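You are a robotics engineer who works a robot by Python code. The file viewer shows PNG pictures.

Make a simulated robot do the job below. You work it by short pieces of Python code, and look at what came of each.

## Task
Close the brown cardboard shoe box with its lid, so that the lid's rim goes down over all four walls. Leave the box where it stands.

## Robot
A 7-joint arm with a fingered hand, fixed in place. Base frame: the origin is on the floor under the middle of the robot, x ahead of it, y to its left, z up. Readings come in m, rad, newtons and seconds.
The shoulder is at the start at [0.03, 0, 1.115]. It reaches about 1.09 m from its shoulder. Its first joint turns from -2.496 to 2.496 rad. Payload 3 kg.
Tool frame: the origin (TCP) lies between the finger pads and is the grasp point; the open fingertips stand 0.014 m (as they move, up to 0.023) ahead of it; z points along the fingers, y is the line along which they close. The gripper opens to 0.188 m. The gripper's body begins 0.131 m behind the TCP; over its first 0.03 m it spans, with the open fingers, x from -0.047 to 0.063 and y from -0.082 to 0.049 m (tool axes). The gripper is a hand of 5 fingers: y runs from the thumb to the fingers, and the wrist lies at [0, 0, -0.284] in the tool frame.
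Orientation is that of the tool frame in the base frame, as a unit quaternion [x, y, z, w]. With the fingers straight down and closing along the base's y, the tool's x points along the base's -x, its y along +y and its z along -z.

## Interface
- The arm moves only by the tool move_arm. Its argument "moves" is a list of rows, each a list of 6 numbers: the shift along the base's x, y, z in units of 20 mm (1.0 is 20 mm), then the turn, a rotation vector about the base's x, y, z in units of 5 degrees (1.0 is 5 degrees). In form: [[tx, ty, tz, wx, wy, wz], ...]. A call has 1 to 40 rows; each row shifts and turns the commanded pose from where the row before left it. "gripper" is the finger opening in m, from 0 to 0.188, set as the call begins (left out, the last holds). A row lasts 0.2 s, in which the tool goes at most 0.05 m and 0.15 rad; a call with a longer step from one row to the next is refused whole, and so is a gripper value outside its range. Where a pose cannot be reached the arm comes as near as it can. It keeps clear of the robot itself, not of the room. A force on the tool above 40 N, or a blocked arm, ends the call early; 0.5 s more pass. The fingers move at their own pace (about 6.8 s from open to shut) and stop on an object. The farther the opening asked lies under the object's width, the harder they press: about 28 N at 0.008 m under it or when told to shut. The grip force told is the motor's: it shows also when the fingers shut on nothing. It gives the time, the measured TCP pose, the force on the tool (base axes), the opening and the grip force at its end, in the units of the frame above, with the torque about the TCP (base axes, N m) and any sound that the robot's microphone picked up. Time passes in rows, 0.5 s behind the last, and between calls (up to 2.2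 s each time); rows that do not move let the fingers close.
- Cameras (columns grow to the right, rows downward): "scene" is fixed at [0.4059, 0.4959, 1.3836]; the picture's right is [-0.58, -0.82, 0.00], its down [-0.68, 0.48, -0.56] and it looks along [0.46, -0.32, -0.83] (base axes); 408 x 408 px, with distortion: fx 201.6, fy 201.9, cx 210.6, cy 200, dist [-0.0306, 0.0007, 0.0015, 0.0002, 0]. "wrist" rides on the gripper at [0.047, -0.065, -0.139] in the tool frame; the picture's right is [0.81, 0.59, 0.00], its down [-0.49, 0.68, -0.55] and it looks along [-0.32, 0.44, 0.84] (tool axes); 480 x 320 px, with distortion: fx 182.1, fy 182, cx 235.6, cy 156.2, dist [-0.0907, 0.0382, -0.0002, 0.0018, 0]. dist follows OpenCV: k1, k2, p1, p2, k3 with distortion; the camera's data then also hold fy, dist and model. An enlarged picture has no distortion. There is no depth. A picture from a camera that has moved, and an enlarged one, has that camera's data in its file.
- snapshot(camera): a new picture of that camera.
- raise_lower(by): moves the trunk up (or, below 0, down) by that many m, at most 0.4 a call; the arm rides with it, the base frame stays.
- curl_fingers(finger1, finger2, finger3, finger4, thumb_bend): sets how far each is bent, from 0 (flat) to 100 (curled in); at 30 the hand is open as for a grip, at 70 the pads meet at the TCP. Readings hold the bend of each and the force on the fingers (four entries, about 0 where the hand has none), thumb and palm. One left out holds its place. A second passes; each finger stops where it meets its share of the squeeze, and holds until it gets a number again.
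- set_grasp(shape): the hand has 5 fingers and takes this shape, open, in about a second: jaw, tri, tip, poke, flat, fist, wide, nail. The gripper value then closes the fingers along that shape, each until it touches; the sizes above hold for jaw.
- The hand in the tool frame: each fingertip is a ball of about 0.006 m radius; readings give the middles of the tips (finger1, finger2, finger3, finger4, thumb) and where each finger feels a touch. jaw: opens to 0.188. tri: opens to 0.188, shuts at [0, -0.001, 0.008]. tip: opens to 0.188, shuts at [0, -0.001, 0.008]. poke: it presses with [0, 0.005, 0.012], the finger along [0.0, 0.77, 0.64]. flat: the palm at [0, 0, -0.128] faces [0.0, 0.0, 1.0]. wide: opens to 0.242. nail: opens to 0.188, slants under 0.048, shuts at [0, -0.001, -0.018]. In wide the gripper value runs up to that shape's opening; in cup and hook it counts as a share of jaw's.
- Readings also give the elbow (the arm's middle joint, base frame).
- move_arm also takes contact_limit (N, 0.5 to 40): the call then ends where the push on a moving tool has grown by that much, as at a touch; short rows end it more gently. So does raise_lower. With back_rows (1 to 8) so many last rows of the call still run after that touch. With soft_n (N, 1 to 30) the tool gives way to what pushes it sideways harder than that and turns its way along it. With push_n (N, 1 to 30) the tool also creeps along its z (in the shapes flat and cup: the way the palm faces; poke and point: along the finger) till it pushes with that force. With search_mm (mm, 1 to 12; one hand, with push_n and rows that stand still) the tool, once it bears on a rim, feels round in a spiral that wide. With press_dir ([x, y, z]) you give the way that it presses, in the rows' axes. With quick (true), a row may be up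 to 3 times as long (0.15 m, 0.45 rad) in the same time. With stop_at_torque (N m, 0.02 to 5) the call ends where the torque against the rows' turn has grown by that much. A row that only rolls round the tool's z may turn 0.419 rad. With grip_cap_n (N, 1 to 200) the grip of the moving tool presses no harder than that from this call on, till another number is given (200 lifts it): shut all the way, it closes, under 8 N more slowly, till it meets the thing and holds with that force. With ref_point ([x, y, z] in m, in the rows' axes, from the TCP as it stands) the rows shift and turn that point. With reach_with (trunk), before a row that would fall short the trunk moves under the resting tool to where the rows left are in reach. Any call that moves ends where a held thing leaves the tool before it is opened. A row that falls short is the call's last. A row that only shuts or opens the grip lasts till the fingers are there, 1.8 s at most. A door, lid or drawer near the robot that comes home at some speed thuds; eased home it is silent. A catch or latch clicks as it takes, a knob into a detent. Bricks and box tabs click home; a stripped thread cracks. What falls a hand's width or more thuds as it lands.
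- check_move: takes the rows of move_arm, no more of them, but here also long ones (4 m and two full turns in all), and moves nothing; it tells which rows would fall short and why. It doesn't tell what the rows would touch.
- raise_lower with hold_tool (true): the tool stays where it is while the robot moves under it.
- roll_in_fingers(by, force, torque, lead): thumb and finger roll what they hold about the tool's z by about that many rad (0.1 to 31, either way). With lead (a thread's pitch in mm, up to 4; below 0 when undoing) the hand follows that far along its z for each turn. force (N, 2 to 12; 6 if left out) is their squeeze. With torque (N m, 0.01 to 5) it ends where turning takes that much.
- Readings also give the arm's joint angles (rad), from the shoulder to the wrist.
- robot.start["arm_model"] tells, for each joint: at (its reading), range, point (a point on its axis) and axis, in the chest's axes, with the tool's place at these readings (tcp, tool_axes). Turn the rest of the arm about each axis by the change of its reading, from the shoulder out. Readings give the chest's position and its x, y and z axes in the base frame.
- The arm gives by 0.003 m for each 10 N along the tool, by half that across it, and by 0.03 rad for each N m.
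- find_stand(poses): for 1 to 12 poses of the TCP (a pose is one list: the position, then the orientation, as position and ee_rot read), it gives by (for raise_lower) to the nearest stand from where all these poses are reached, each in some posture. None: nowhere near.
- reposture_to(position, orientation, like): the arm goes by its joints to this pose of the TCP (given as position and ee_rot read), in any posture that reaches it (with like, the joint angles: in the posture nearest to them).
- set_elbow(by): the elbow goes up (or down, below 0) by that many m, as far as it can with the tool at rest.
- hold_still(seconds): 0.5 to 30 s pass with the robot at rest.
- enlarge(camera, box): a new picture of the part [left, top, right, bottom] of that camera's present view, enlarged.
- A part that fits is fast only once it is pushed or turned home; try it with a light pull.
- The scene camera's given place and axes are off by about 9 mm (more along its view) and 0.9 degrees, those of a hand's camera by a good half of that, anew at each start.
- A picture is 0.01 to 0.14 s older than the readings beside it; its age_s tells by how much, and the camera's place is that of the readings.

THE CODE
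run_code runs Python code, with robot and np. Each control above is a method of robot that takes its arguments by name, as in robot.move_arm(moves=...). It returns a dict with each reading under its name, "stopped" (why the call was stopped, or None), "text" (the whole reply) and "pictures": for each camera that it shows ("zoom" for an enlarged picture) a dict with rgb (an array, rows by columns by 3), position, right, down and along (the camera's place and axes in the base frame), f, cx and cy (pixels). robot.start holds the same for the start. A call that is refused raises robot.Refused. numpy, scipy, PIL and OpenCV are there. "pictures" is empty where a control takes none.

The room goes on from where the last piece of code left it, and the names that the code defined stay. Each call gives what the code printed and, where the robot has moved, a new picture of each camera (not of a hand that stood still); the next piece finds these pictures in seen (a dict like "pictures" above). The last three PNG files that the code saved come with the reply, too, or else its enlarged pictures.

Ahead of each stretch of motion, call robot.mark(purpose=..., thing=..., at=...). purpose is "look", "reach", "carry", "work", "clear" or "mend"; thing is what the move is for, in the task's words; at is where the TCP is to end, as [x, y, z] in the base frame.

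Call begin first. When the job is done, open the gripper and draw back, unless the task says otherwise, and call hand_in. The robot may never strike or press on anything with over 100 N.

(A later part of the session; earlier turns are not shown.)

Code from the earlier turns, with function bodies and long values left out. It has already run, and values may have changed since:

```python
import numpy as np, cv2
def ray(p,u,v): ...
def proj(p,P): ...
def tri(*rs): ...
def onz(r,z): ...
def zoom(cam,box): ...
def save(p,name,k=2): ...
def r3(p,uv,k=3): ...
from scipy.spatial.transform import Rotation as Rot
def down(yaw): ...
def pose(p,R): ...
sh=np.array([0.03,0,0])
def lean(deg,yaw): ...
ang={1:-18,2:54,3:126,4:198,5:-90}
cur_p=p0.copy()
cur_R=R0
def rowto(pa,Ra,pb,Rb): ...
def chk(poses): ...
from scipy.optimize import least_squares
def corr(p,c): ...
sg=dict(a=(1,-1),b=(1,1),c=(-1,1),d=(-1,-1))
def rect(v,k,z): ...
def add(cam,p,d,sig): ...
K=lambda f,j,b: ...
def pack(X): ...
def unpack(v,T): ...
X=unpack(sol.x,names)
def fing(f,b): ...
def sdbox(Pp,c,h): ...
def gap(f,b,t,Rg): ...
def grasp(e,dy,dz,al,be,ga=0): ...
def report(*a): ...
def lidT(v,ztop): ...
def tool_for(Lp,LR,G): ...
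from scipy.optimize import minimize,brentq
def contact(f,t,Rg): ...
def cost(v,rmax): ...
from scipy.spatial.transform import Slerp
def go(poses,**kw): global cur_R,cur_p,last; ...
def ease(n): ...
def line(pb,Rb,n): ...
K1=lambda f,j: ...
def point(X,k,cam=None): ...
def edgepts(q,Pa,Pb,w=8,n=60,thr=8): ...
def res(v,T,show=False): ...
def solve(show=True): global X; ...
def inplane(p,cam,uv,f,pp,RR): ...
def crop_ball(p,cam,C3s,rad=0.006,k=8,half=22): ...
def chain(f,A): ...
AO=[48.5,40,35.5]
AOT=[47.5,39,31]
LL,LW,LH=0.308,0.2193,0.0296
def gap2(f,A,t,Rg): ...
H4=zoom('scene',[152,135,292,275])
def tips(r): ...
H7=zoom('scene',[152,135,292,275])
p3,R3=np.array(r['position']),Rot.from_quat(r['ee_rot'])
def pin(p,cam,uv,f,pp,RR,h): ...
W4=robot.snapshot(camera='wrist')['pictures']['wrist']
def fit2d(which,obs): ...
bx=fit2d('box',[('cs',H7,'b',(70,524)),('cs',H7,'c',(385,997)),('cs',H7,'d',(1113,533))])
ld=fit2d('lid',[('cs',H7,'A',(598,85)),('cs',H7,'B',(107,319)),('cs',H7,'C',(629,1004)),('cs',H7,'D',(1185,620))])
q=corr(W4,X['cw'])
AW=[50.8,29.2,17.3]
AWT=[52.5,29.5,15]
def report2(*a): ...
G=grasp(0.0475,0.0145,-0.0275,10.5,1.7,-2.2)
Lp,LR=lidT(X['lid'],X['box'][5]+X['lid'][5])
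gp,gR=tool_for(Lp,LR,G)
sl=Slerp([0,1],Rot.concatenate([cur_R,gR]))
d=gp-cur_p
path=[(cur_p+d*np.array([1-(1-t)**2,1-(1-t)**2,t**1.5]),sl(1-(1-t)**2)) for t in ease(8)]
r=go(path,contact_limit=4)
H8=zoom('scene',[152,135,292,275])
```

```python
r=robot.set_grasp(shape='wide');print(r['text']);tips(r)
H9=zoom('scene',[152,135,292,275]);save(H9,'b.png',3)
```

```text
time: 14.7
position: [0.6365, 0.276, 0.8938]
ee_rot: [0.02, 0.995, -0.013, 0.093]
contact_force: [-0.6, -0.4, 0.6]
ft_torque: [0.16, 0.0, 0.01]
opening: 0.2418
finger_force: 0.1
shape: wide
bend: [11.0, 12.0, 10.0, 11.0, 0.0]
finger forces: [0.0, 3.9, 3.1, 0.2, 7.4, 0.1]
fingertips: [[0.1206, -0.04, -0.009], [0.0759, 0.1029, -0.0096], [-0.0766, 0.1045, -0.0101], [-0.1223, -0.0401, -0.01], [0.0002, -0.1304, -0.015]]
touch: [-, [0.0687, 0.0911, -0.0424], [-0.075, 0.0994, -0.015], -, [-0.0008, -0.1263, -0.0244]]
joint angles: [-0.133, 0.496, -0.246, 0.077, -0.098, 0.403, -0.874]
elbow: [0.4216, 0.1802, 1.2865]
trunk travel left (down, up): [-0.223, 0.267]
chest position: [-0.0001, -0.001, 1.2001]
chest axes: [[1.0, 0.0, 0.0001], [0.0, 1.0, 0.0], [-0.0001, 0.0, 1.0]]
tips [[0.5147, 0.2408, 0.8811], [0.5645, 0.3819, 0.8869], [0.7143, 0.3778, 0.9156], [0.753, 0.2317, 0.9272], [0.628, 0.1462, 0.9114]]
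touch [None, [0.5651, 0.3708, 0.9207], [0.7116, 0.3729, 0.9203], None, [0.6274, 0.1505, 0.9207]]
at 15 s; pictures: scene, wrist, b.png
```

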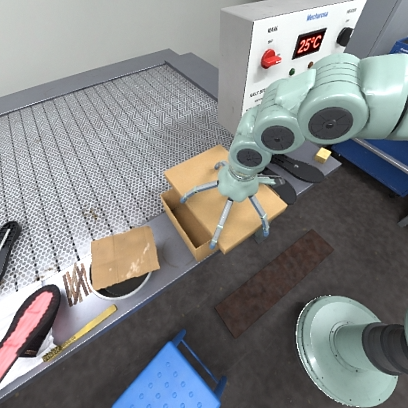

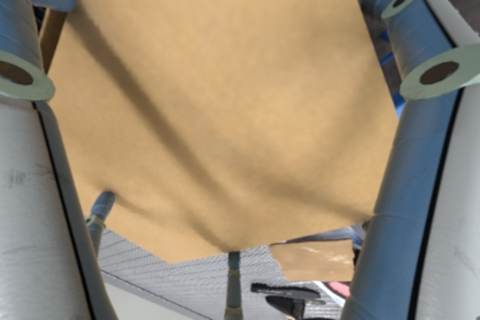

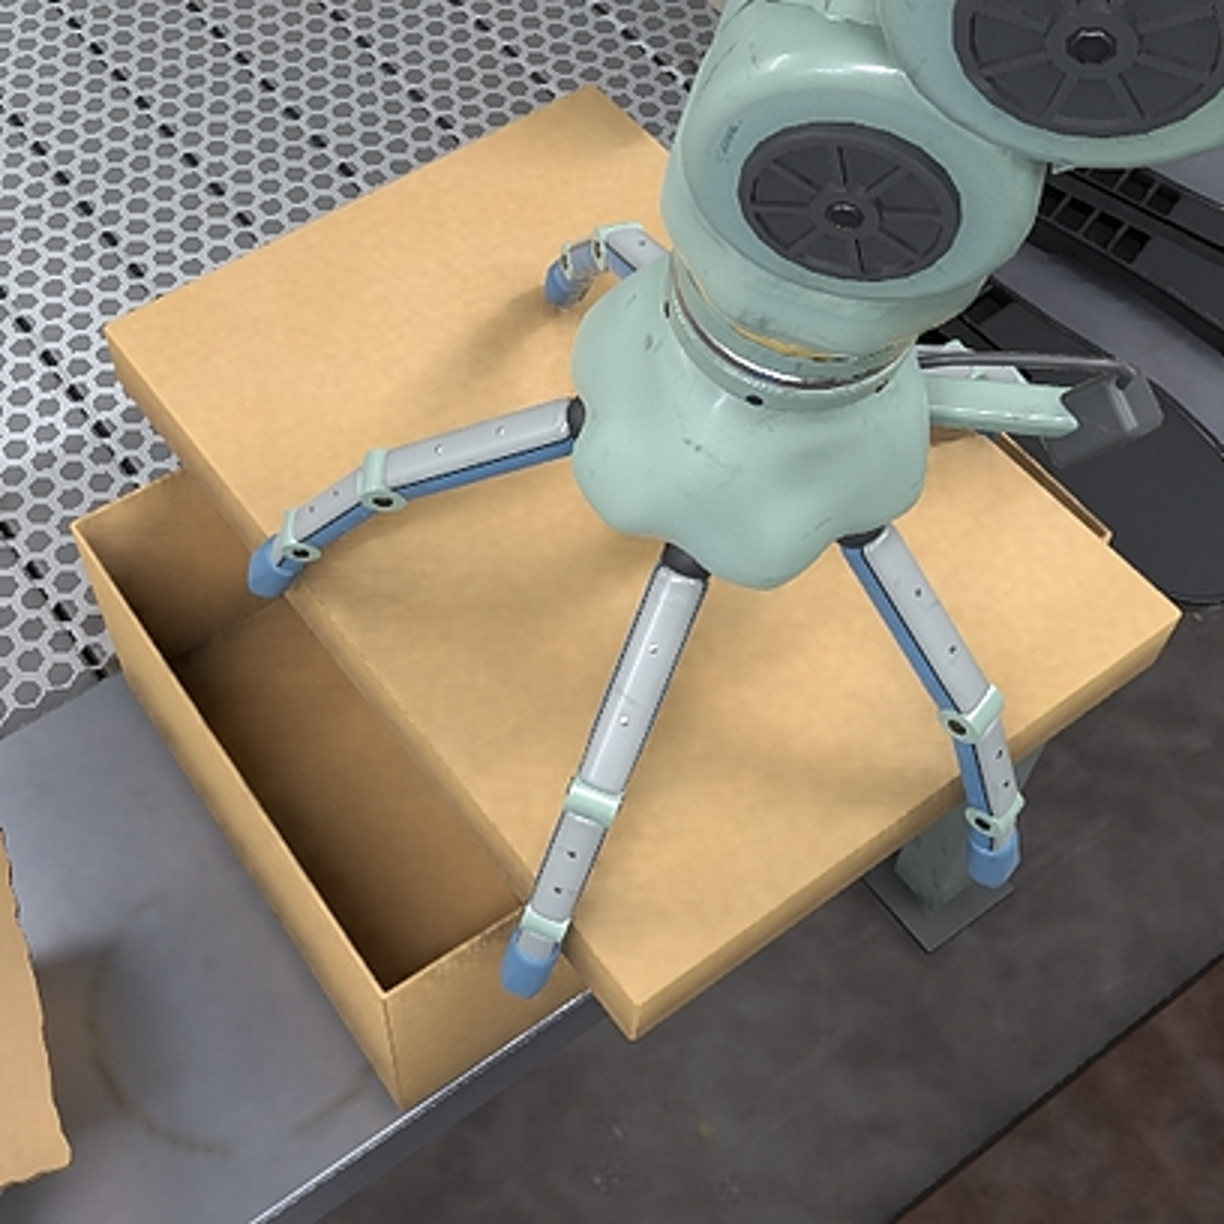

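```python
ld=fit2d('lid',[('cs',H9,'A',(591,83)),('cs',H9,'B',(102,325)),('cs',H9,'C',(636,1005)),('cs',H9,'D',(1183,613))])
X['lid']=np.concatenate([ld-[0.001,0.0002,-0.001],X['lid'][3:]])
p4,R4=np.array(r['position']),Rot.from_quat(r['ee_rot'])
W5=robot.snapshot(camera='wrist')['pictures']['wrist']
Bp,BR=lidT(X['box'],X['box'][5]+0.002);BR=Rot.from_euler('z',90,degrees=True)*BR
fp,fR=tool_for(Bp,BR,G)
robot.mark(purpose='carry',thing='lid of the shoe box',at=fp.round(3).tolist())
r=go(line(cur_p+[0,0,0.007],cur_R,3));tips(r)
H10=zoom('scene',[152,135,292,275]);save(H10,'b.png',3)
```

```text
lid [0.6851 0.2612 0.0074] [ 0.5  0.3  0.1  0.4  0.2 -0.2 -0.7 -0.1]
time: 15.8
position: [0.6371, 0.2752, 0.9006]
ee_rot: [0.021, 0.995, -0.016, 0.092]
contact_force: [0.4, 0.0, 0.4]
ft_torque: [0.02, 0.0, 0.03]
opening: 0.242
finger_force: 0.0
shape: wide
bend: [11.0, 11.0, 10.0, 11.0, 0.0]
finger forces: [0.0, 4.5, 6.8, 0.0, 11.8, 0.1]
fingertips: [[0.1206, -0.04, -0.009], [0.0752, 0.1038, -0.0092], [-0.0766, 0.1045, -0.0101], [-0.1223, -0.0401, -0.01], [0.0, -0.1298, -0.0142]]
touch: [-, [0.0699, 0.092, -0.0405], [-0.0753, 0.0997, -0.0135], -, [-0.0009, -0.1251, -0.0228]]
joint angles: [-0.134, 0.494, -0.244, 0.072, -0.098, 0.412, -0.878]
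elbow: [0.4205, 0.1813, 1.2866]
joints allow a turn about the tool's z of: [4.189, -2.094]
trunk travel left (down, up): [-0.223, 0.267]
chest position: [0.0001, -0.0009, 1.2001]
chest axes: [[1.0, 0.0, -0.0001], [0.0, 1.0, 0.0], [0.0001, 0.0, 1.0]]
err mm [ 0.8 -0.   0.4] deg [-0.32 -0.03  0.05]
tips [[0.5152, 0.2403, 0.8884], [0.5662, 0.3821, 0.8929], [0.7152, 0.3769, 0.9217], [0.7536, 0.2308, 0.934], [0.6287, 0.1461, 0.9182]]
touch [None, [0.5652, 0.3712, 0.925], [0.7131, 0.3723, 0.9249], None, [0.6282, 0.1511, 0.9267]]
at 16 s; pictures: scene, wrist, b.png
```

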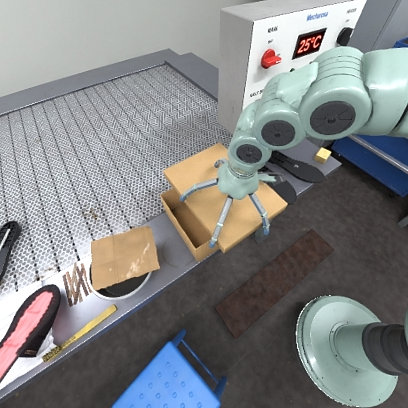

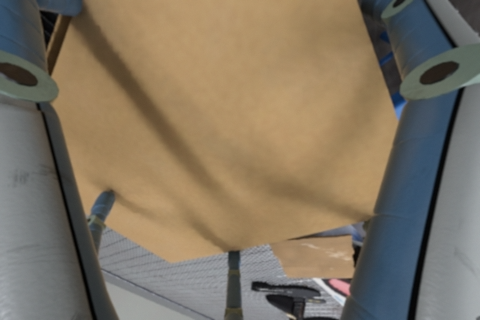

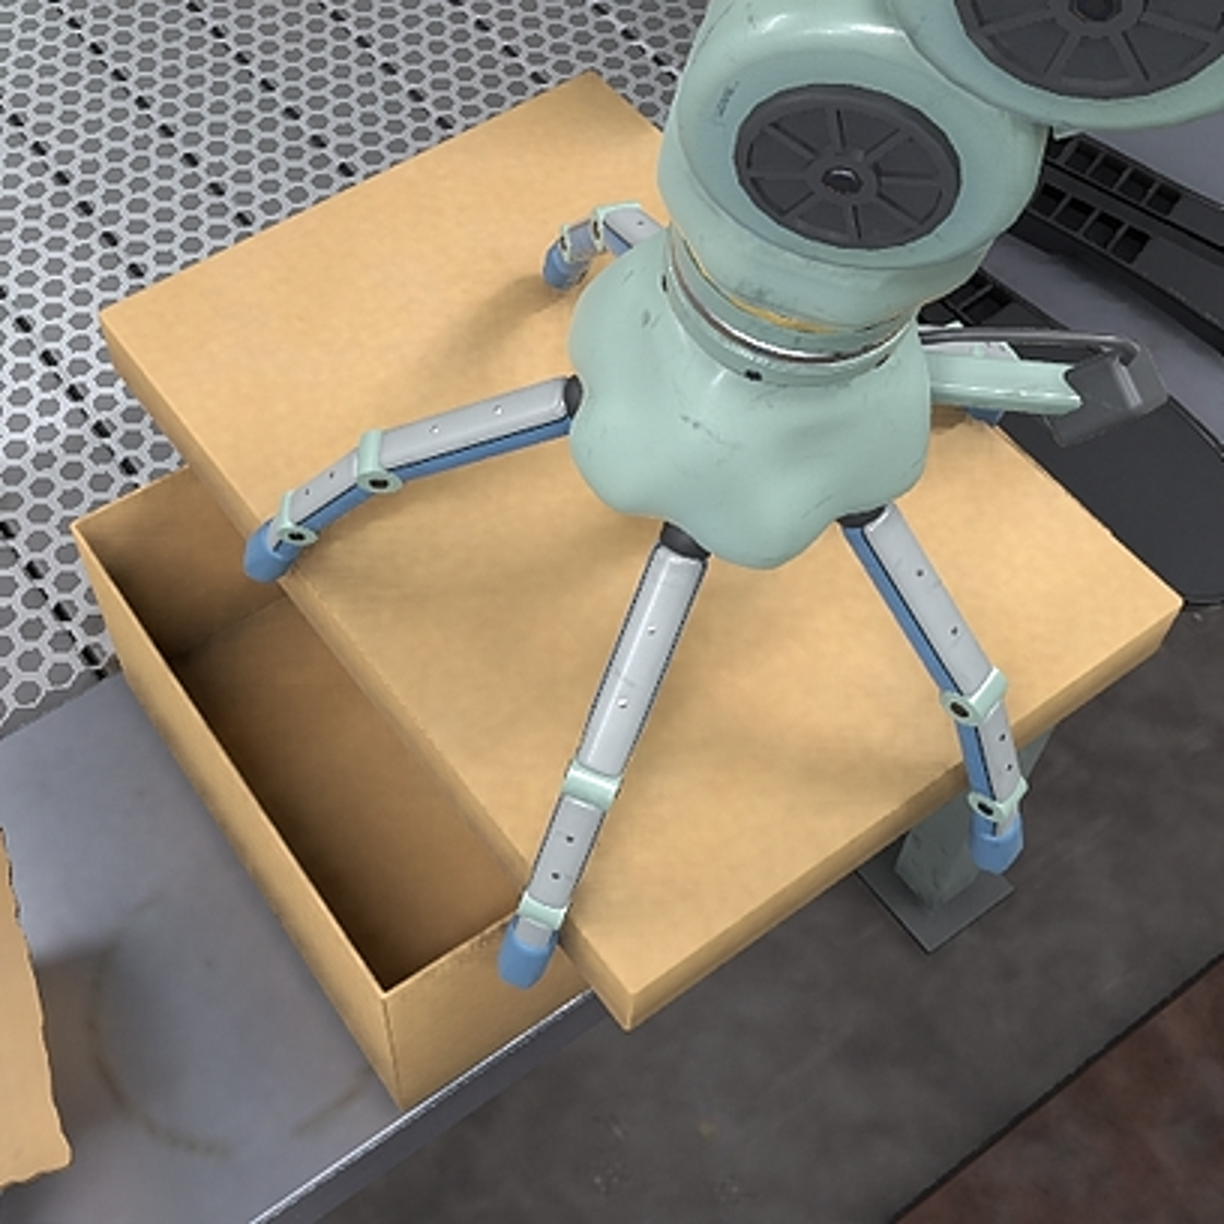

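```python
def lidpt(v,k):
    sx,sy=sg[k[0].lower()];return v[:3]+(Rot.from_rotvec([v[3],v[4],0])*Rot.from_euler('z',v[5])).apply([sx*LL/2,sy*LW/2,-LH if len(k)>1 else 0])
def isbrown(c): return c[0]>110 and 0.70<c[1]/c[0]<0.88 and 0.40<c[2]/c[0]<0.68
def lid_edges(p,cam,v,edges,w=5,n=40):
    q=corr(p,X[cam]);out=[];im=q['rgb'].astype(float)
    for a,b in edges:
        Pa,Pb=lidpt(v,a),lidpt(v,b);pts=[]
        for t,uv,nn in edgepts(q,Pa,Pb,w=w,n=n,thr=6):
            Pm=Pa+(Pb-Pa)*t;cc=v[:3].copy()
            sgn=np.sign((proj(q,Pm+(cc-Pm)*0.05)-proj(q,Pm))@nn);i=np.round(uv+sgn*nn*3).astype(int)
            if isbrown(im[i[1],i[0]]): pts.append((t,uv,nn))
        if pts: out.append((q,a,b,np.array([x[0] for x in pts]),np.array([x[1] for x in pts]),np.array([x[2] for x in pts])))
    return out
def eres(v,E):
    return [((proj(q,lidpt(v,a)+(lidpt(v,b)-lidpt(v,a))*t[:,None])-uv)*nn).sum(1) for q,a,b,t,uv,nn in E]
def fitlid(v,views,touch=None,show=True):
    for w in (6,3):
        E=sum([lid_edges(p,cam,v,ed,w=w) for p,cam,ed in views],[])
        def f(v):
            o=list(np.concatenate(eres(v,E))/0.4)
            if touch is not None:
                nz=Rot.from_rotvec([v[3],v[4],0]).apply([0,0,1]);o+=[((np.array(t)-v[:3])@nz)/0.0006 for t in touch]
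            return np.array(o)
        v=least_squares(f,v,x_scale=.01,loss='cauchy').x
    if show:
        print([(a+b,len(t),round(float(np.median(np.abs(e))),2)) for (q,a,b,t,uv,nn),e in zip(E,eres(v,E))])
        print('lid',v[:3].round(4),np.degrees(v[3:]).round(2),'rim z over wall mm',[round((lidpt(v,k+'l')[2]-X['box'][5])*1000,1) for k in 'ABCD'])
    return v
def touches(r):
    pp,RR=np.array(r['position']),Rot.from_quat(r['ee_rot'])
    return [pp+RR.apply(np.array(t,float)) for t in (r.get('touch') or []) if not(t is None or isinstance(t,str))]
TOP=['AB','BC','CD','DA']
W6=robot.snapshot(camera='wrist')['pictures']['wrist']
v0=np.array([*X['lid'][:2],0.9207,0,0,X['lid'][2]])
v0=fitlid(v0,[(H9,'cs',TOP),(W5,'cw',TOP)])
v1=fitlid(v0+[0,0,0.005,0,0,0],[(H10,'cs',TOP),(W6,'cw',TOP)],touches(r))
```

```text
[('AB', 37, 0.32), ('BC', 33, 0.04), ('CD', 36, 0.29), ('DA', 17, 0.81), ('AB', 24, 0.04), ('BC', 36, 0.64), ('CD', 12, 0.28), ('DA', 5, 0.32)]
lid [0.6853 0.2614 0.9205] [-0.17 -0.64  0.57] rim z over wall mm [np.float64(1.9), np.float64(1.3), np.float64(-2.2), np.float64(-1.5)]
[('AB', 40, 0.2), ('BC', 34, 0.09), ('CD', 36, 0.03), ('DA', 17, 1.09), ('AB', 23, 0.78), ('BC', 35, 0.25), ('CD', 12, 0.17)]
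lid [0.6862 0.262  0.9264] [-0.32 -0.14  0.24] rim z over wall mm [np.float64(6.7), np.float64(5.5), np.float64(4.8), np.float64(6.0)]
at 16 s; pictures: none, as the robot has not moved
```

```python
p5,R5=np.array(r['position']),Rot.from_quat(r['ee_rot'])
ang[6]=-54
cb=[inplane(H10,'cs',uv,6,p5,R5) for uv in [(1167,400),(1148,350),(1062,445)]];print(cb)
Lp=np.array([0.6857,0.2617,0.9258]);yaw0=np.radians(0.3);LR=Rot.from_rotvec([-0.2,0,0],degrees=True)*Rot.from_euler('z',yaw0)
Gh=(LR.inv().apply(p5-Lp),LR.inv()*R5);print(Gh[0])
Bc=np.array([X['box'][0],X['box'][1],0.9285]);yaw1=X['box'][2]+np.pi/2
wv=np.array([.3,.7]+[1]*10+[.7,.3]);tt=np.cumsum(wv)/wv.sum()
path=[tool_for(Lp+(Bc-Lp)*np.array([t,t,min(1,t*6)]),Rot.from_euler('z',yaw0+(yaw1-yaw0)*t),Gh) for t in tt]
print(chk(path));pp,RR=path[-1];print(pp,np.linalg.norm((pp-0.32*RR.apply([0,0,1])-sh)[:2]))
for c in cb: print((pp+RR.apply([c[0]*np.cos(np.radians(-54)),c[0]*np.sin(np.radians(-54)),c[1]])).round(3))
print(chk(path+[(pp-[0,0,0.035],RR),(pp-[-0.004,0,0.035],RR)]))
```

```text
[array([ 0.1033, -0.1588]), array([ 0.0895, -0.1803]), array([ 0.0863, -0.1319])]
[-0.04852819  0.01384216 -0.02515272]
every row is in reach
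fingertips at the last pose, as now bent (base frame): [[0.7, 0.098, 0.891], [0.56, 0.154, 0.896], [0.568, 0.302, 0.924], [0.716, 0.337, 0.937], [0.798, 0.21, 0.92]]
[0.66771595 0.22155635 0.90334728] 0.6468197545297971
[0.741 0.127 1.05 ]
[0.73  0.132 1.073]
[0.729 0.143 1.025]
every row is in reach
fingertips at the last pose, as now bent (base frame): [[0.704, 0.098, 0.856], [0.564, 0.154, 0.861], [0.572, 0.302, 0.889], [0.72, 0.337, 0.902], [0.802, 0.21, 0.885]]
at 16 s; pictures: scene, wrist
```

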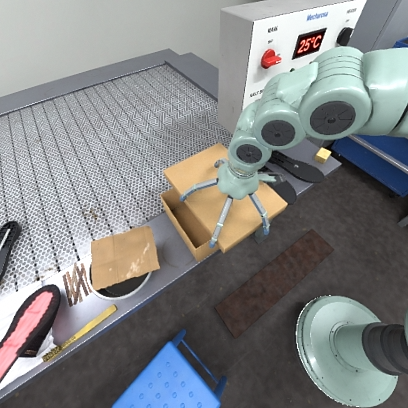

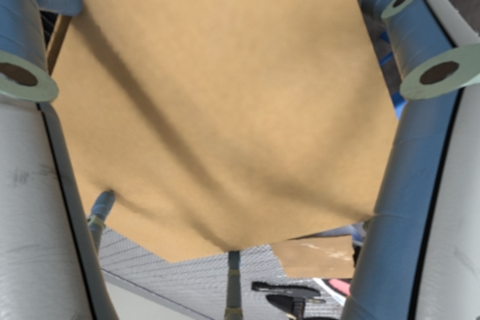

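```python
robot.mark(purpose='carry',thing='lid of the shoe box',at=(pp-[0,0,0.035]).round(3).tolist())
r=go(path);tips(r)
H11=zoom('scene',[145,135,285,275]);save(H11,'b.png',3)
W7=robot.snapshot(camera='wrist')['pictures']['wrist']
```

```text
time: 19.1
position: [0.6672, 0.2229, 0.9027]
ee_rot: [-0.681, 0.727, 0.053, 0.077]
contact_force: [-0.8, 0.1, 0.0]
ft_torque: [-0.05, -0.01, 0.0]
opening: 0.2419
finger_force: 0.0
shape: wide
bend: [10.0, 11.0, 11.0, 11.0, 0.0]
finger forces: [0.3, 6.9, 11.9, 0.0, 18.9, 0.0]
fingertips: [[0.1231, -0.0405, -0.0099], [0.0751, 0.1037, -0.0101], [-0.0756, 0.1035, -0.0106], [-0.1223, -0.0401, -0.01], [0.0, -0.1287, -0.0144]]
touch: [-, [0.0701, 0.0916, -0.0402], [-0.0748, 0.1002, -0.013], -, [0.0003, -0.1251, -0.0221]]
joint angles: [0.003, 0.586, -0.175, -0.079, 0.094, 0.536, -2.728]
elbow: [0.4669, 0.0917, 1.2388]
joints allow a turn about the tool's z of: [5.76, -0.175]
trunk travel left (down, up): [-0.223, 0.267]
chest position: [0.0001, -0.0007, 1.2001]
chest axes: [[1.0, 0.0001, -0.0001], [-0.0001, 1.0, -0.0001], [0.0001, 0.0001, 1.0]]
err mm [-0.5  1.3 -0.6] deg [-0.   -0.19  0.2 ]
tips [[0.6996, 0.0976, 0.8909], [0.5588, 0.1544, 0.8959], [0.5682, 0.3022, 0.9241], [0.7143, 0.3383, 0.9361], [0.795, 0.2116, 0.9204]]
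touch [None, [0.5699, 0.153, 0.9268], [0.5714, 0.3007, 0.9264], None, [0.7911, 0.2101, 0.9278]]
at 19 s; pictures: scene, wrist, b.png
```

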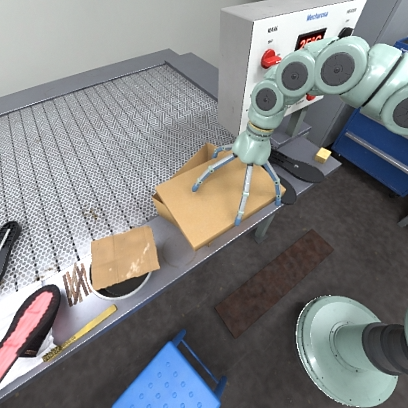

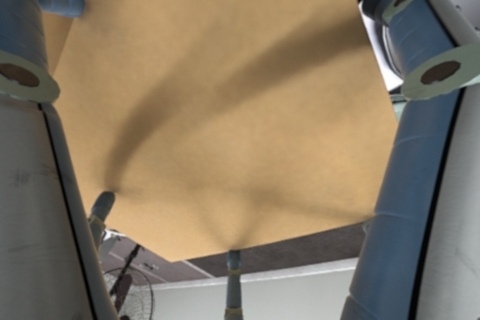

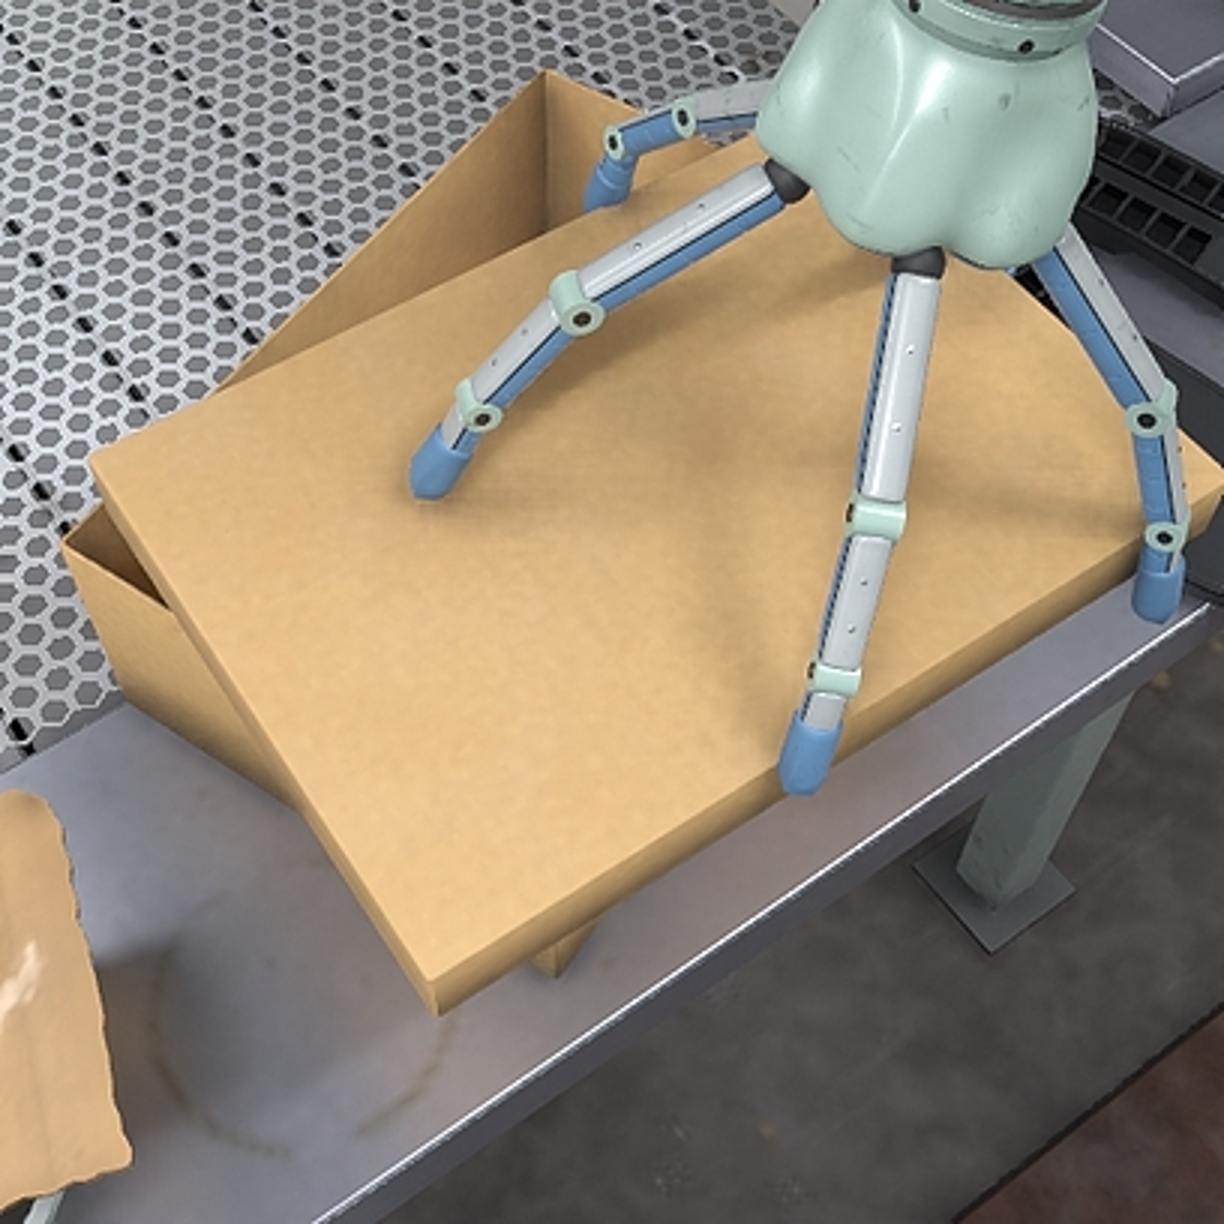

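```python
box0=np.array([0.683,0.2719,-0.0249])
X['box'][:3]=[0.72,0.27,0.4]
bx=fit2d('box',[('cs',H11,'a',(545,66)),('cs',H11,'b',(59,541)),('cs',H11,'bl',(124,701)),('cs',H11,'cl',(556,979))])
X['box']=np.concatenate([bx,X['box'][3:]]);print(np.degrees(bx[2]),{k:point(X,k).round(3) for k in 'abcd'})
print('orig',{k:rect(np.concatenate([box0,X['box'][3:]]),k,0).round(3) for k in 'abcd'})
p6,R6=np.array(r['position']),Rot.from_quat(r['ee_rot'])
v2=fitlid(np.array([0.6825,0.271,0.927,0,0,yaw1]),[(H11,'cs',TOP),(W7,'cw',TOP)],touches(r))
H12=zoom('scene',[110,60,350,300]);save(H12,'a.png',3)
```

```text
box [0.7532 0.2649 0.3602] [-0.1  0.3 -0.2  0.3  0.5 -0.3 -0.1 -0.1]
20.640468304141816 {'a': array([0.903, 0.162, 0.891]), 'b': array([0.798, 0.441, 0.891]), 'c': array([0.604, 0.368, 0.891]), 'd': array([0.709, 0.089, 0.891])}
orig {'a': array([0.783, 0.121, 0.   ]), 'b': array([0.79 , 0.418, 0.   ]), 'c': array([0.583, 0.423, 0.   ]), 'd': array([0.576, 0.126, 0.   ])}
[('AB', 40, 0.02), ('BC', 34, 0.01), ('CD', 14, 1.51), ('DA', 35, 0.23), ('AB', 23, 0.23), ('BC', 36, 0.25), ('CD', 10, 0.22), ('DA', 7, 2.03)]
lid [0.6823 0.2712 0.9277] [-0.11 -0.19 88.54] rim z over wall mm [np.float64(7.1), np.float64(6.4), np.float64(6.9), np.float64(7.7)]
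at 19 s; pictures: a.png
```

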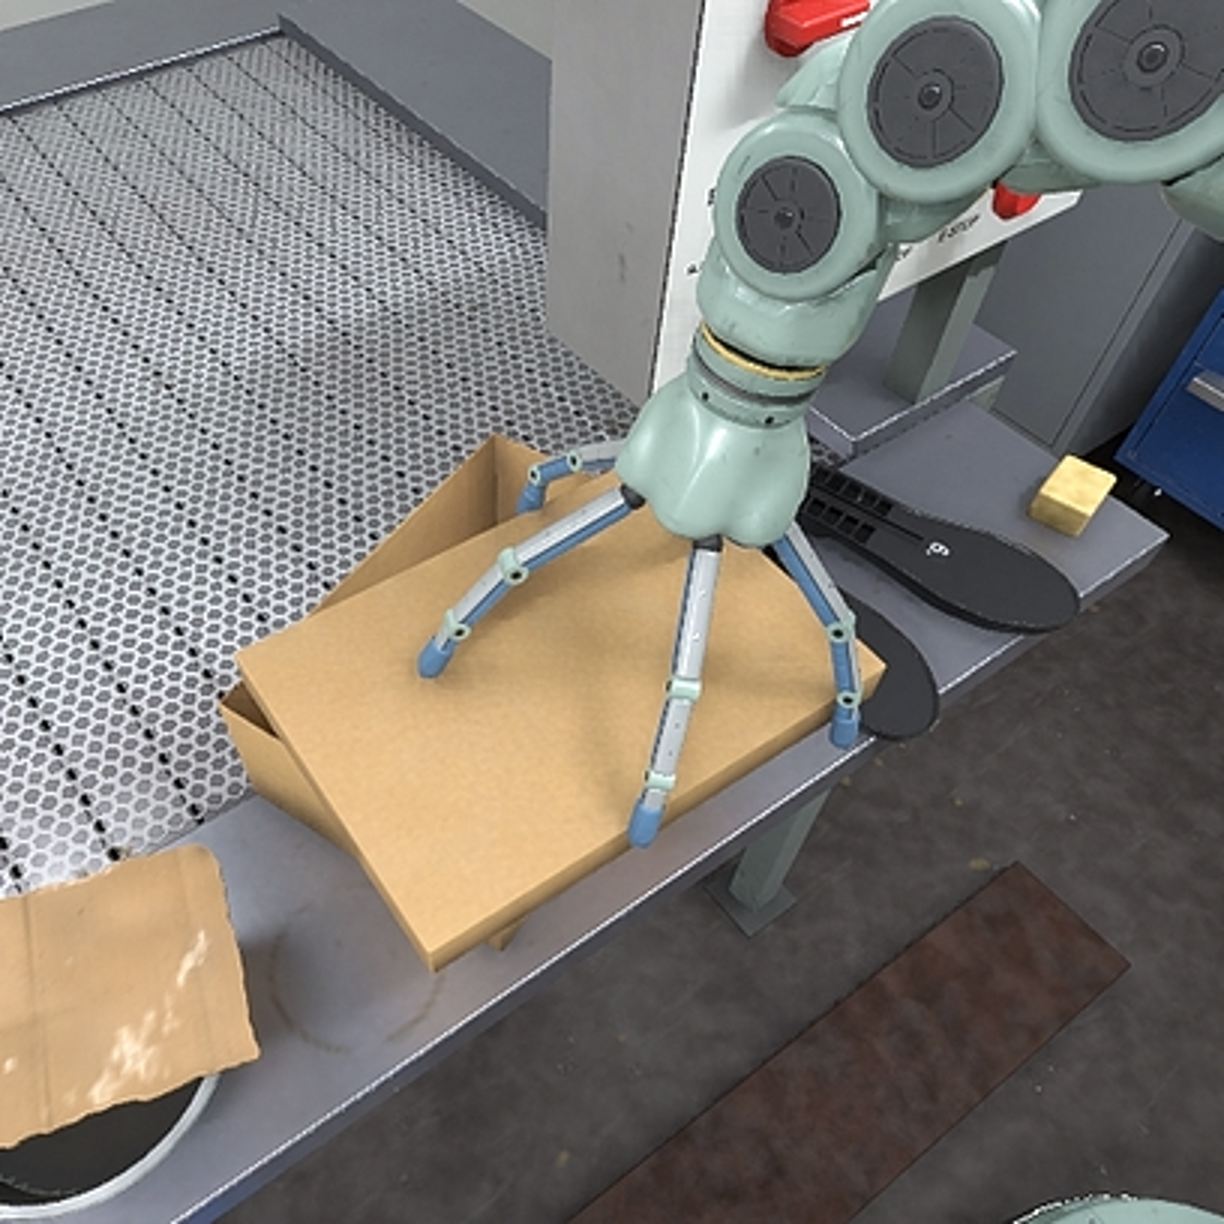

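```python
def rot2(a): return np.array([[np.cos(a),-np.sin(a)],[np.sin(a),np.cos(a)]])
def dense(pts,n=20):
    pts=np.array(pts);return np.vstack([a+(b-a)*np.linspace(0,1,n,endpoint=False)[:,None] for a,b in zip(pts[:-1],pts[1:])]+[pts[-1:]])
BW,BL=X['box'][3],X['box'][4]
def simpush(b,fpath,rho,inside,mu=1.0,cof=np.zeros(2)):
    b=np.array(b,float);hist=[];mx=0
    for f in fpath:
        l=rot2(-b[2])@(f[:2]-b[:2])
        pen=(-BW/2+0.008-l[0]) if inside else (l[0]+BW/2+0.006)
        if pen>0 and len(hist) and f[2]<0.8935:
            vel=l-rot2(-b[2])@(prev[:2]-b[:2]);vel=vel*min(1,pen/max(abs(vel[0]),1e-9))
            c=np.array([-BW/2,l[1]])-cof;J=np.array([-c[1],c[0]]);M=np.eye(2)+np.outer(J,J)/rho**2
            F=np.linalg.solve(M,vel);mx=max(mx,abs(F[1]/F[0]))
            if abs(F[1])>mu*abs(F[0]):
                F=np.array([np.sign(vel[0]),mu*np.sign(F[1])]);F*=vel[0]/(M@F)[0]
            w=J@F/rho**2;b[:2]+=rot2(b[2])@(F-w*np.array([-cof[1],cof[0]]));b[2]+=w
        prev=f;hist.append(b.copy())
    return np.array(hist),mx,l
f1t=np.array([0.1228,-0.040,-0.010])
fw=dense([p5+R5.apply(f1t)]+[p+R.apply(f1t) for p,R in path[:-1]]+[p6+R6.apply(f1t)])
for rho in (0.10,0.13,0.15,0.18):
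    for mu in (0.6,1.0,1.5):
        h,mx,l=simpush([0.6826,0.2698,-0.0213],fw,rho,False,mu);print(rho,mu,h[-1].round(4),round(mx,2),l.round(3))
print(bx)
# creep of the lid in the hand, from the wrist pictures
for Wx,vv in ((W5,v0),(W6,v1),(W7,v2)):
    im=Wx['rgb'].astype(float);o=[]
    for col in (140,200,260,330):
        pr=(im[215:275,col-2:col+3,0]-im[215:275,col-2:col+3,2]).mean(1);pr=np.clip((pr-np.median(pr[-8:]))/(np.median(pr[:8])-np.median(pr[-8:])),0,1)
        i=np.argmax(pr<0.5);o.append(round(215+i-1+(pr[i-1]-.5)/(pr[i-1]-pr[i]),2))
    print(o)
```

```text
0.1 0.6 [0.7178 0.2716 0.5704] 1.48 [-0.109 -0.136]
0.1 1.0 [0.7176 0.2705 0.5759] 1.48 [-0.109 -0.135]
0.1 1.5 [0.7176 0.2702 0.5773] 1.48 [-0.109 -0.134]
0.13 0.6 [0.7334 0.2696 0.4792] 1.18 [-0.109 -0.137]
0.13 1.0 [0.7334 0.2683 0.4834] 1.18 [-0.109 -0.135]
0.13 1.5 [0.7334 0.2682 0.4839] 1.18 [-0.109 -0.135]
0.15 0.6 [0.7429 0.2677 0.4229] 1.09 [-0.109 -0.137]
0.15 1.0 [0.743  0.2663 0.4264] 1.09 [-0.109 -0.135]
0.15 1.5 [0.743  0.2662 0.4266] 1.09 [-0.109 -0.135]
0.18 0.6 [0.7552 0.2644 0.3487] 1.01 [-0.109 -0.137]
0.18 1.0 [0.7554 0.2628 0.3513] 1.01 [-0.109 -0.136]
0.18 1.5 [0.7554 0.2628 0.3513] 1.01 [-0.109 -0.136]
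[0.75318631 0.2649281  0.36024413]
[np.float64(246.69), np.float64(258.04), np.float64(245.51), np.float64(228.23)]
[np.float64(245.42), np.float64(257.35), np.float64(245.0), np.float64(215.02)]
[np.float64(244.66), np.float64(256.8), np.float64(244.8), np.float64(229.31)]
at 19 s; pictures: none, as the robot has not moved
```

```python
Lp2=v2[:3]-[0,0,0.0005];LR2=Rot.from_euler('z',v2[5])
Gh=(LR2.inv().apply(p6-Lp2),LR2.inv()*R6);print(Gh[0])
f1t=np.array([0.1228,-0.0402,-0.010]);f1now=p6+R6.apply(f1t)
rad_ax=np.array([0.30,-0.954,0])
def by_f1(f,lean_,dyaw):
    R=Rot.from_rotvec(rad_ax*np.radians(lean_))*Rot.from_euler('z',dyaw,degrees=True)*cur_R
    return np.array(f)-R.apply(f1t),R
hook=np.array([0.7075,0.133,0.888])
def mkpath(e):
    P_=[by_f1([0.699,0.098,0.901],0.3,0),by_f1([0.701,0.112,0.905],1.6,0),by_f1([0.7065,0.131,0.903],3.0,0),by_f1([0.7075,0.133,0.894],3.2,0),by_f1(hook,3.2,0)]
    wv=np.array([.4,.8,1,1,1,1,1,.75,.4]);tt=np.cumsum(wv)/wv.sum();end=np.array([e[0],e[1],0.888])
    return P_+[by_f1(hook+(end-hook)*t+np.array([0,e[2],0])*4*t*(1-t),3.2*max(0,1-t/0.4),-22*t) for t in tt]
def simfor(P_,rho=0.175,mu=0.6):
    fp_=dense([p+R.apply(f1t) for p,R in P_[4:]]);return simpush(bx,fp_,rho,True,mu)
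tgt=box0+[-0.001,0,0]
o=least_squares(lambda e:np.append((simfor(mkpath(e))[0][-1]-tgt)*[1,1,0.2],e[2]*0.05),[0.585,0.165,0],diff_step=1e-3,x_scale=.01,method='lm')
from scipy.optimize import minimize
o=minimize(lambda e:np.sum(np.append((simfor(mkpath(e/100))[0][-1]-tgt)*[1,1,0.2],e[2]/100*0.08)**2)*1e6,[58.5,16.5,-1],method='Nelder-Mead');e=o.x/100
P_=mkpath(e);h,mx,l=simfor(P_);print(e,h[-1],mx,l)
for rho,mu in((0.16,.6),(.19,.6),(.175,1.2),(.175,.3)):print(simfor(P_,rho,mu)[0][-1].round(4))
def lid_of(p,R): LR_=R*Gh[1].inv();return p-LR_.apply(Gh[0]),LR_
rim=dense([[sx*LL/2,sy*LW/2,-LH] for sx,sy in[(1,1),(1,-1),(-1,-1),(-1,1),(1,1)]],200)
for i,(p,R) in enumerate(P_):
    b=bx if i<5 else h[(i-4)*20];lp,lr=lid_of(p,R);Wp=lp+lr.apply(rim);l=(Wp[:,:2]-b[:2])@rot2(b[2])
    near=np.abs(np.max(np.abs(l)-[BW/2,BL/2],1))<0.005
    f2=p+R.apply([0.0751,0.1037,-0.01])
    print(i,lp.round(3),'rimgap %.1f'%((Wp[near,2].min()-0.8911)*1000),'rad %.3f'%np.linalg.norm((p-0.32*R.apply([0,0,1])-sh)[:2]),'f2',((f2[:2]-b[:2])@rot2(b[2])).round(3),'cam',(p+R.apply([0.0607,-0.0836,-0.159])).round(3))
print(chk(P_))
```

```text
[-0.04868093  0.0138397  -0.02449062]
[ 0.58132226  0.17452442 -0.01939597] [0.67560544 0.27472394 0.01417595] 0.9458862792179116 [-0.09603259 -0.09860716]
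[ 0.6797  0.2729 -0.027 ]
[0.672 0.276 0.051]
[0.6766 0.2786 0.0039]
[0.6732 0.2645 0.043 ]
0 [0.682 0.271 0.937] rimgap 16.5 rad 0.645 f2 [-0.221 -0.034] cam [0.74  0.129 1.06 ]
1 [0.684 0.285 0.942] rimgap 20.3 rad 0.643 f2 [-0.214 -0.022] cam [0.739 0.141 1.065]
2 [0.688 0.304 0.941] rimgap 17.6 rad 0.646 f2 [-0.202 -0.006] cam [0.74  0.159 1.064]
3 [0.689 0.306 0.932] rimgap 8.4 rad 0.647 f2 [-0.201 -0.004] cam [0.741 0.161 1.055]
4 [0.689 0.306 0.926] rimgap 2.4 rad 0.647 f2 [-0.201 -0.004] cam [0.741 0.161 1.049]
5 [0.686 0.304 0.926] rimgap 2.8 rad 0.644 f2 [-0.205 -0.002] cam [0.736 0.159 1.049]
6 [0.68  0.303 0.926] rimgap 3.1 rad 0.638 f2 [-0.204 -0.   ] cam [0.726 0.156 1.048]
7 [0.673 0.303 0.925] rimgap 3.3 rad 0.632 f2 [-0.203  0.001] cam [0.713 0.154 1.048]
8 [0.665 0.306 0.924] rimgap 3.1 rad 0.625 f2 [-0.202  0.002] cam [0.699 0.155 1.047]
9 [0.657 0.311 0.924] rimgap 3.1 rad 0.615 f2 [-0.202  0.003] cam [0.683 0.159 1.047]
10 [0.649 0.318 0.924] rimgap 3.1 rad 0.607 f2 [-0.202  0.003] cam [0.667 0.165 1.047]
11 [0.641 0.327 0.924] rimgap 3.1 rad 0.599 f2 [-0.202  0.005] cam [0.65  0.174 1.047]
12 [0.634 0.336 0.924] rimgap 3.1 rad 0.595 f2 [-0.203  0.007] cam [0.638 0.182 1.047]
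13 [0.631 0.341 0.924] rimgap 3.1 rad 0.593 f2 [-0.203  0.008] cam [0.632 0.187 1.047]
every row is in reach
fingertips at the last pose, as now bent (base frame): [[0.582, 0.175, 0.888], [0.474, 0.28, 0.893], [0.537, 0.413, 0.92], [0.687, 0.391, 0.933], [0.714, 0.244, 0.917]]
at 19 s; pictures: scene, wrist
```

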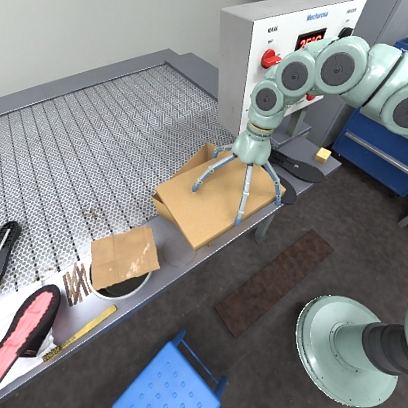

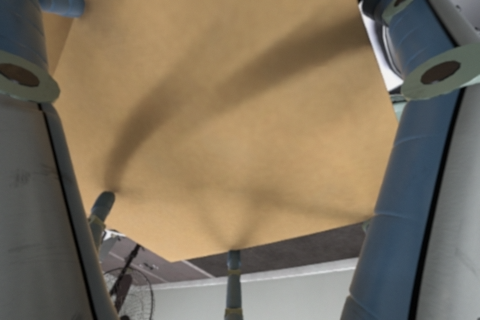

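```python
hook=np.array([0.7135,0.116,0.888])
def mkpath(e):
    P_=[by_f1([0.699,0.098,0.901],0.3,0),by_f1([0.705,0.106,0.905],1.8,0),by_f1([0.713,0.115,0.903],3.2,0),by_f1([0.7135,0.116,0.894],3.4,0),by_f1(hook+[0,0,0.0005],3.4,0)]
    wv=np.array([.35,.8,1,1,1,1,1,.75,.4]);tt=np.cumsum(wv)/wv.sum();end=np.array([e[0],e[1],0.888])
    return P_+[by_f1(hook+(end-hook)*t+np.array([0,e[2],0])*4*t*(1-t),3.4*max(0,1-t/0.4),-22*t) for t in tt]
o=minimize(lambda e:np.sum(np.append((simfor(mkpath(e/100))[0][-1]-tgt)*[2,1,0.2],e[2]/100*0.08)**2)*1e6,[58.5,15,-1],method='Nelder-Mead');e=o.x/100
P_=mkpath(e);h,mx,l=simfor(P_);print(e,h[-1],mx,l)
for rho,mu in((0.16,.6),(.19,.6),(.175,1.2),(.175,.3)):print(simfor(P_,rho,mu)[0][-1].round(4))
for i,(p,R) in enumerate(P_):
    b=bx if i<5 else h[(i-4)*20];lp,lr=lid_of(p,R);Wp=lp+lr.apply(rim);l=(Wp[:,:2]-b[:2])@rot2(b[2])
    near=np.abs(np.max(np.abs(l)-[BW/2,BL/2],1))<0.005
    print(i,lp.round(3),'rimgap %.1f'%((Wp[near,2].min()-0.8911)*1000),'rad %.3f'%np.linalg.norm((p-0.32*R.apply([0,0,1])-sh)[:2]),'cam',(p+R.apply([0.0607,-0.0836,-0.159])).round(3))
print(chk(P_))
```

```text
[ 0.58497651  0.15650437 -0.0192172 ] [ 0.68094385  0.2735166  -0.00233309] 0.9573546508100303 [-0.09604654 -0.11699319]
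[ 0.6855  0.2715 -0.0414]
[0.6768 0.275  0.0331]
[ 0.682   0.2772 -0.0109]
[0.6785 0.2644 0.0204]
0 [0.682 0.271 0.937] rimgap 16.5 rad 0.645 cam [0.74  0.129 1.06 ]
1 [0.688 0.279 0.942] rimgap 20.2 rad 0.644 cam [0.742 0.135 1.065]
2 [0.695 0.288 0.941] rimgap 17.4 rad 0.647 cam [0.746 0.143 1.064]
3 [0.695 0.289 0.932] rimgap 8.4 rad 0.646 cam [0.746 0.144 1.056]
4 [0.695 0.289 0.927] rimgap 2.9 rad 0.646 cam [0.746 0.144 1.05 ]
5 [0.692 0.288 0.926] rimgap 2.8 rad 0.644 cam [0.742 0.142 1.049]
6 [0.686 0.286 0.926] rimgap 3.1 rad 0.638 cam [0.731 0.139 1.049]
7 [0.678 0.286 0.925] rimgap 3.3 rad 0.632 cam [0.718 0.137 1.048]
8 [0.671 0.288 0.924] rimgap 3.1 rad 0.625 cam [0.704 0.138 1.047]
9 [0.662 0.293 0.924] rimgap 3.1 rad 0.614 cam [0.688 0.141 1.047]
10 [0.653 0.3   0.924] rimgap 3.1 rad 0.605 cam [0.671 0.147 1.047]
11 [0.645 0.31  0.924] rimgap 3.1 rad 0.596 cam [0.655 0.156 1.047]
12 [0.638 0.318 0.924] rimgap 3.1 rad 0.591 cam [0.642 0.164 1.047]
13 [0.635 0.323 0.924] rimgap 3.1 rad 0.589 cam [0.635 0.169 1.047]
every row is in reach
fingertips at the last pose, as now bent (base frame): [[0.586, 0.157, 0.888], [0.478, 0.262, 0.893], [0.541, 0.395, 0.92], [0.691, 0.374, 0.933], [0.718, 0.226, 0.917]]
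at 19 s; pictures: scene, wrist
```

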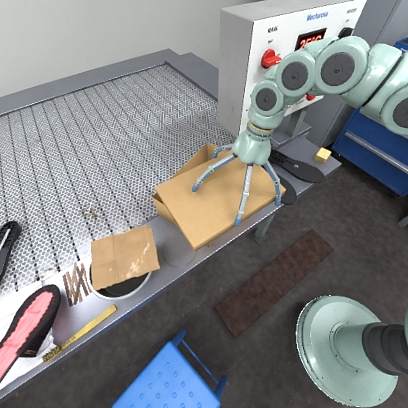

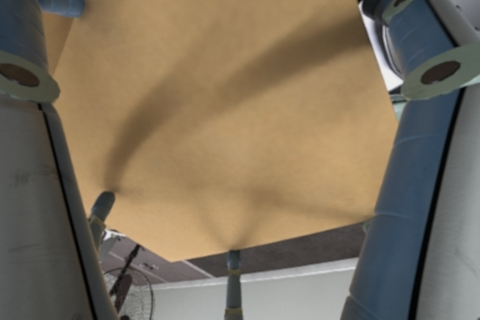

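```python
robot.mark(purpose='mend',thing='shoe box',at=P_[-1][0].round(3).tolist())
r=go(P_[:5]);tips(r)
H13=zoom('scene',[145,135,295,285]);save(H13,'b.png',3)
T4=zoom('wrist',[320,0,440,100]);save(T4,'a.png',2)
```

```text
time: 20.8
position: [0.6809, 0.2414, 0.8982]
ee_rot: [-0.68, 0.725, 0.041, 0.102]
contact_force: [0.1, 0.2, -0.8]
ft_torque: [-0.07, 0.02, 0.0]
opening: 0.242
finger_force: 0.0
shape: wide
bend: [11.0, 11.0, 11.0, 11.0, 0.0]
finger forces: [0.0, 6.4, 12.3, 0.0, 18.9, 0.0]
fingertips: [[0.1215, -0.0399, -0.0094], [0.075, 0.1045, -0.0098], [-0.0756, 0.1035, -0.0106], [-0.1223, -0.0401, -0.01], [0.0, -0.1287, -0.0144]]
touch: [-, [0.0708, 0.0933, -0.0407], [-0.0752, 0.1002, -0.0128], -, [-0.0005, -0.1256, -0.0211]]
joint angles: [-0.047, 0.572, -0.154, -0.047, 0.112, 0.487, -2.733]
elbow: [0.4639, 0.1034, 1.2446]
joints allow a turn about the tool's z of: [5.76, -0.175]
trunk travel left (down, up): [-0.223, 0.267]
chest position: [0.0007, 0.0012, 1.2035]
chest axes: [[1.0, 0.0, -0.0001], [0.0, 1.0, -0.0001], [0.0001, 0.0001, 1.0]]
err mm [-0.3  0.5 -2.5] deg [-0.06  0.02  0.01]
tips [[0.7131, 0.1179, 0.8858], [0.572, 0.1737, 0.8842], [0.5811, 0.3206, 0.9157], [0.7265, 0.3561, 0.936], [0.8075, 0.2293, 0.9225]]
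touch [None, [0.5805, 0.1708, 0.9161], [0.5842, 0.3196, 0.9181], None, [0.8039, 0.2287, 0.9288]]
at 21 s; pictures: scene, wrist, b.png, a.png
```

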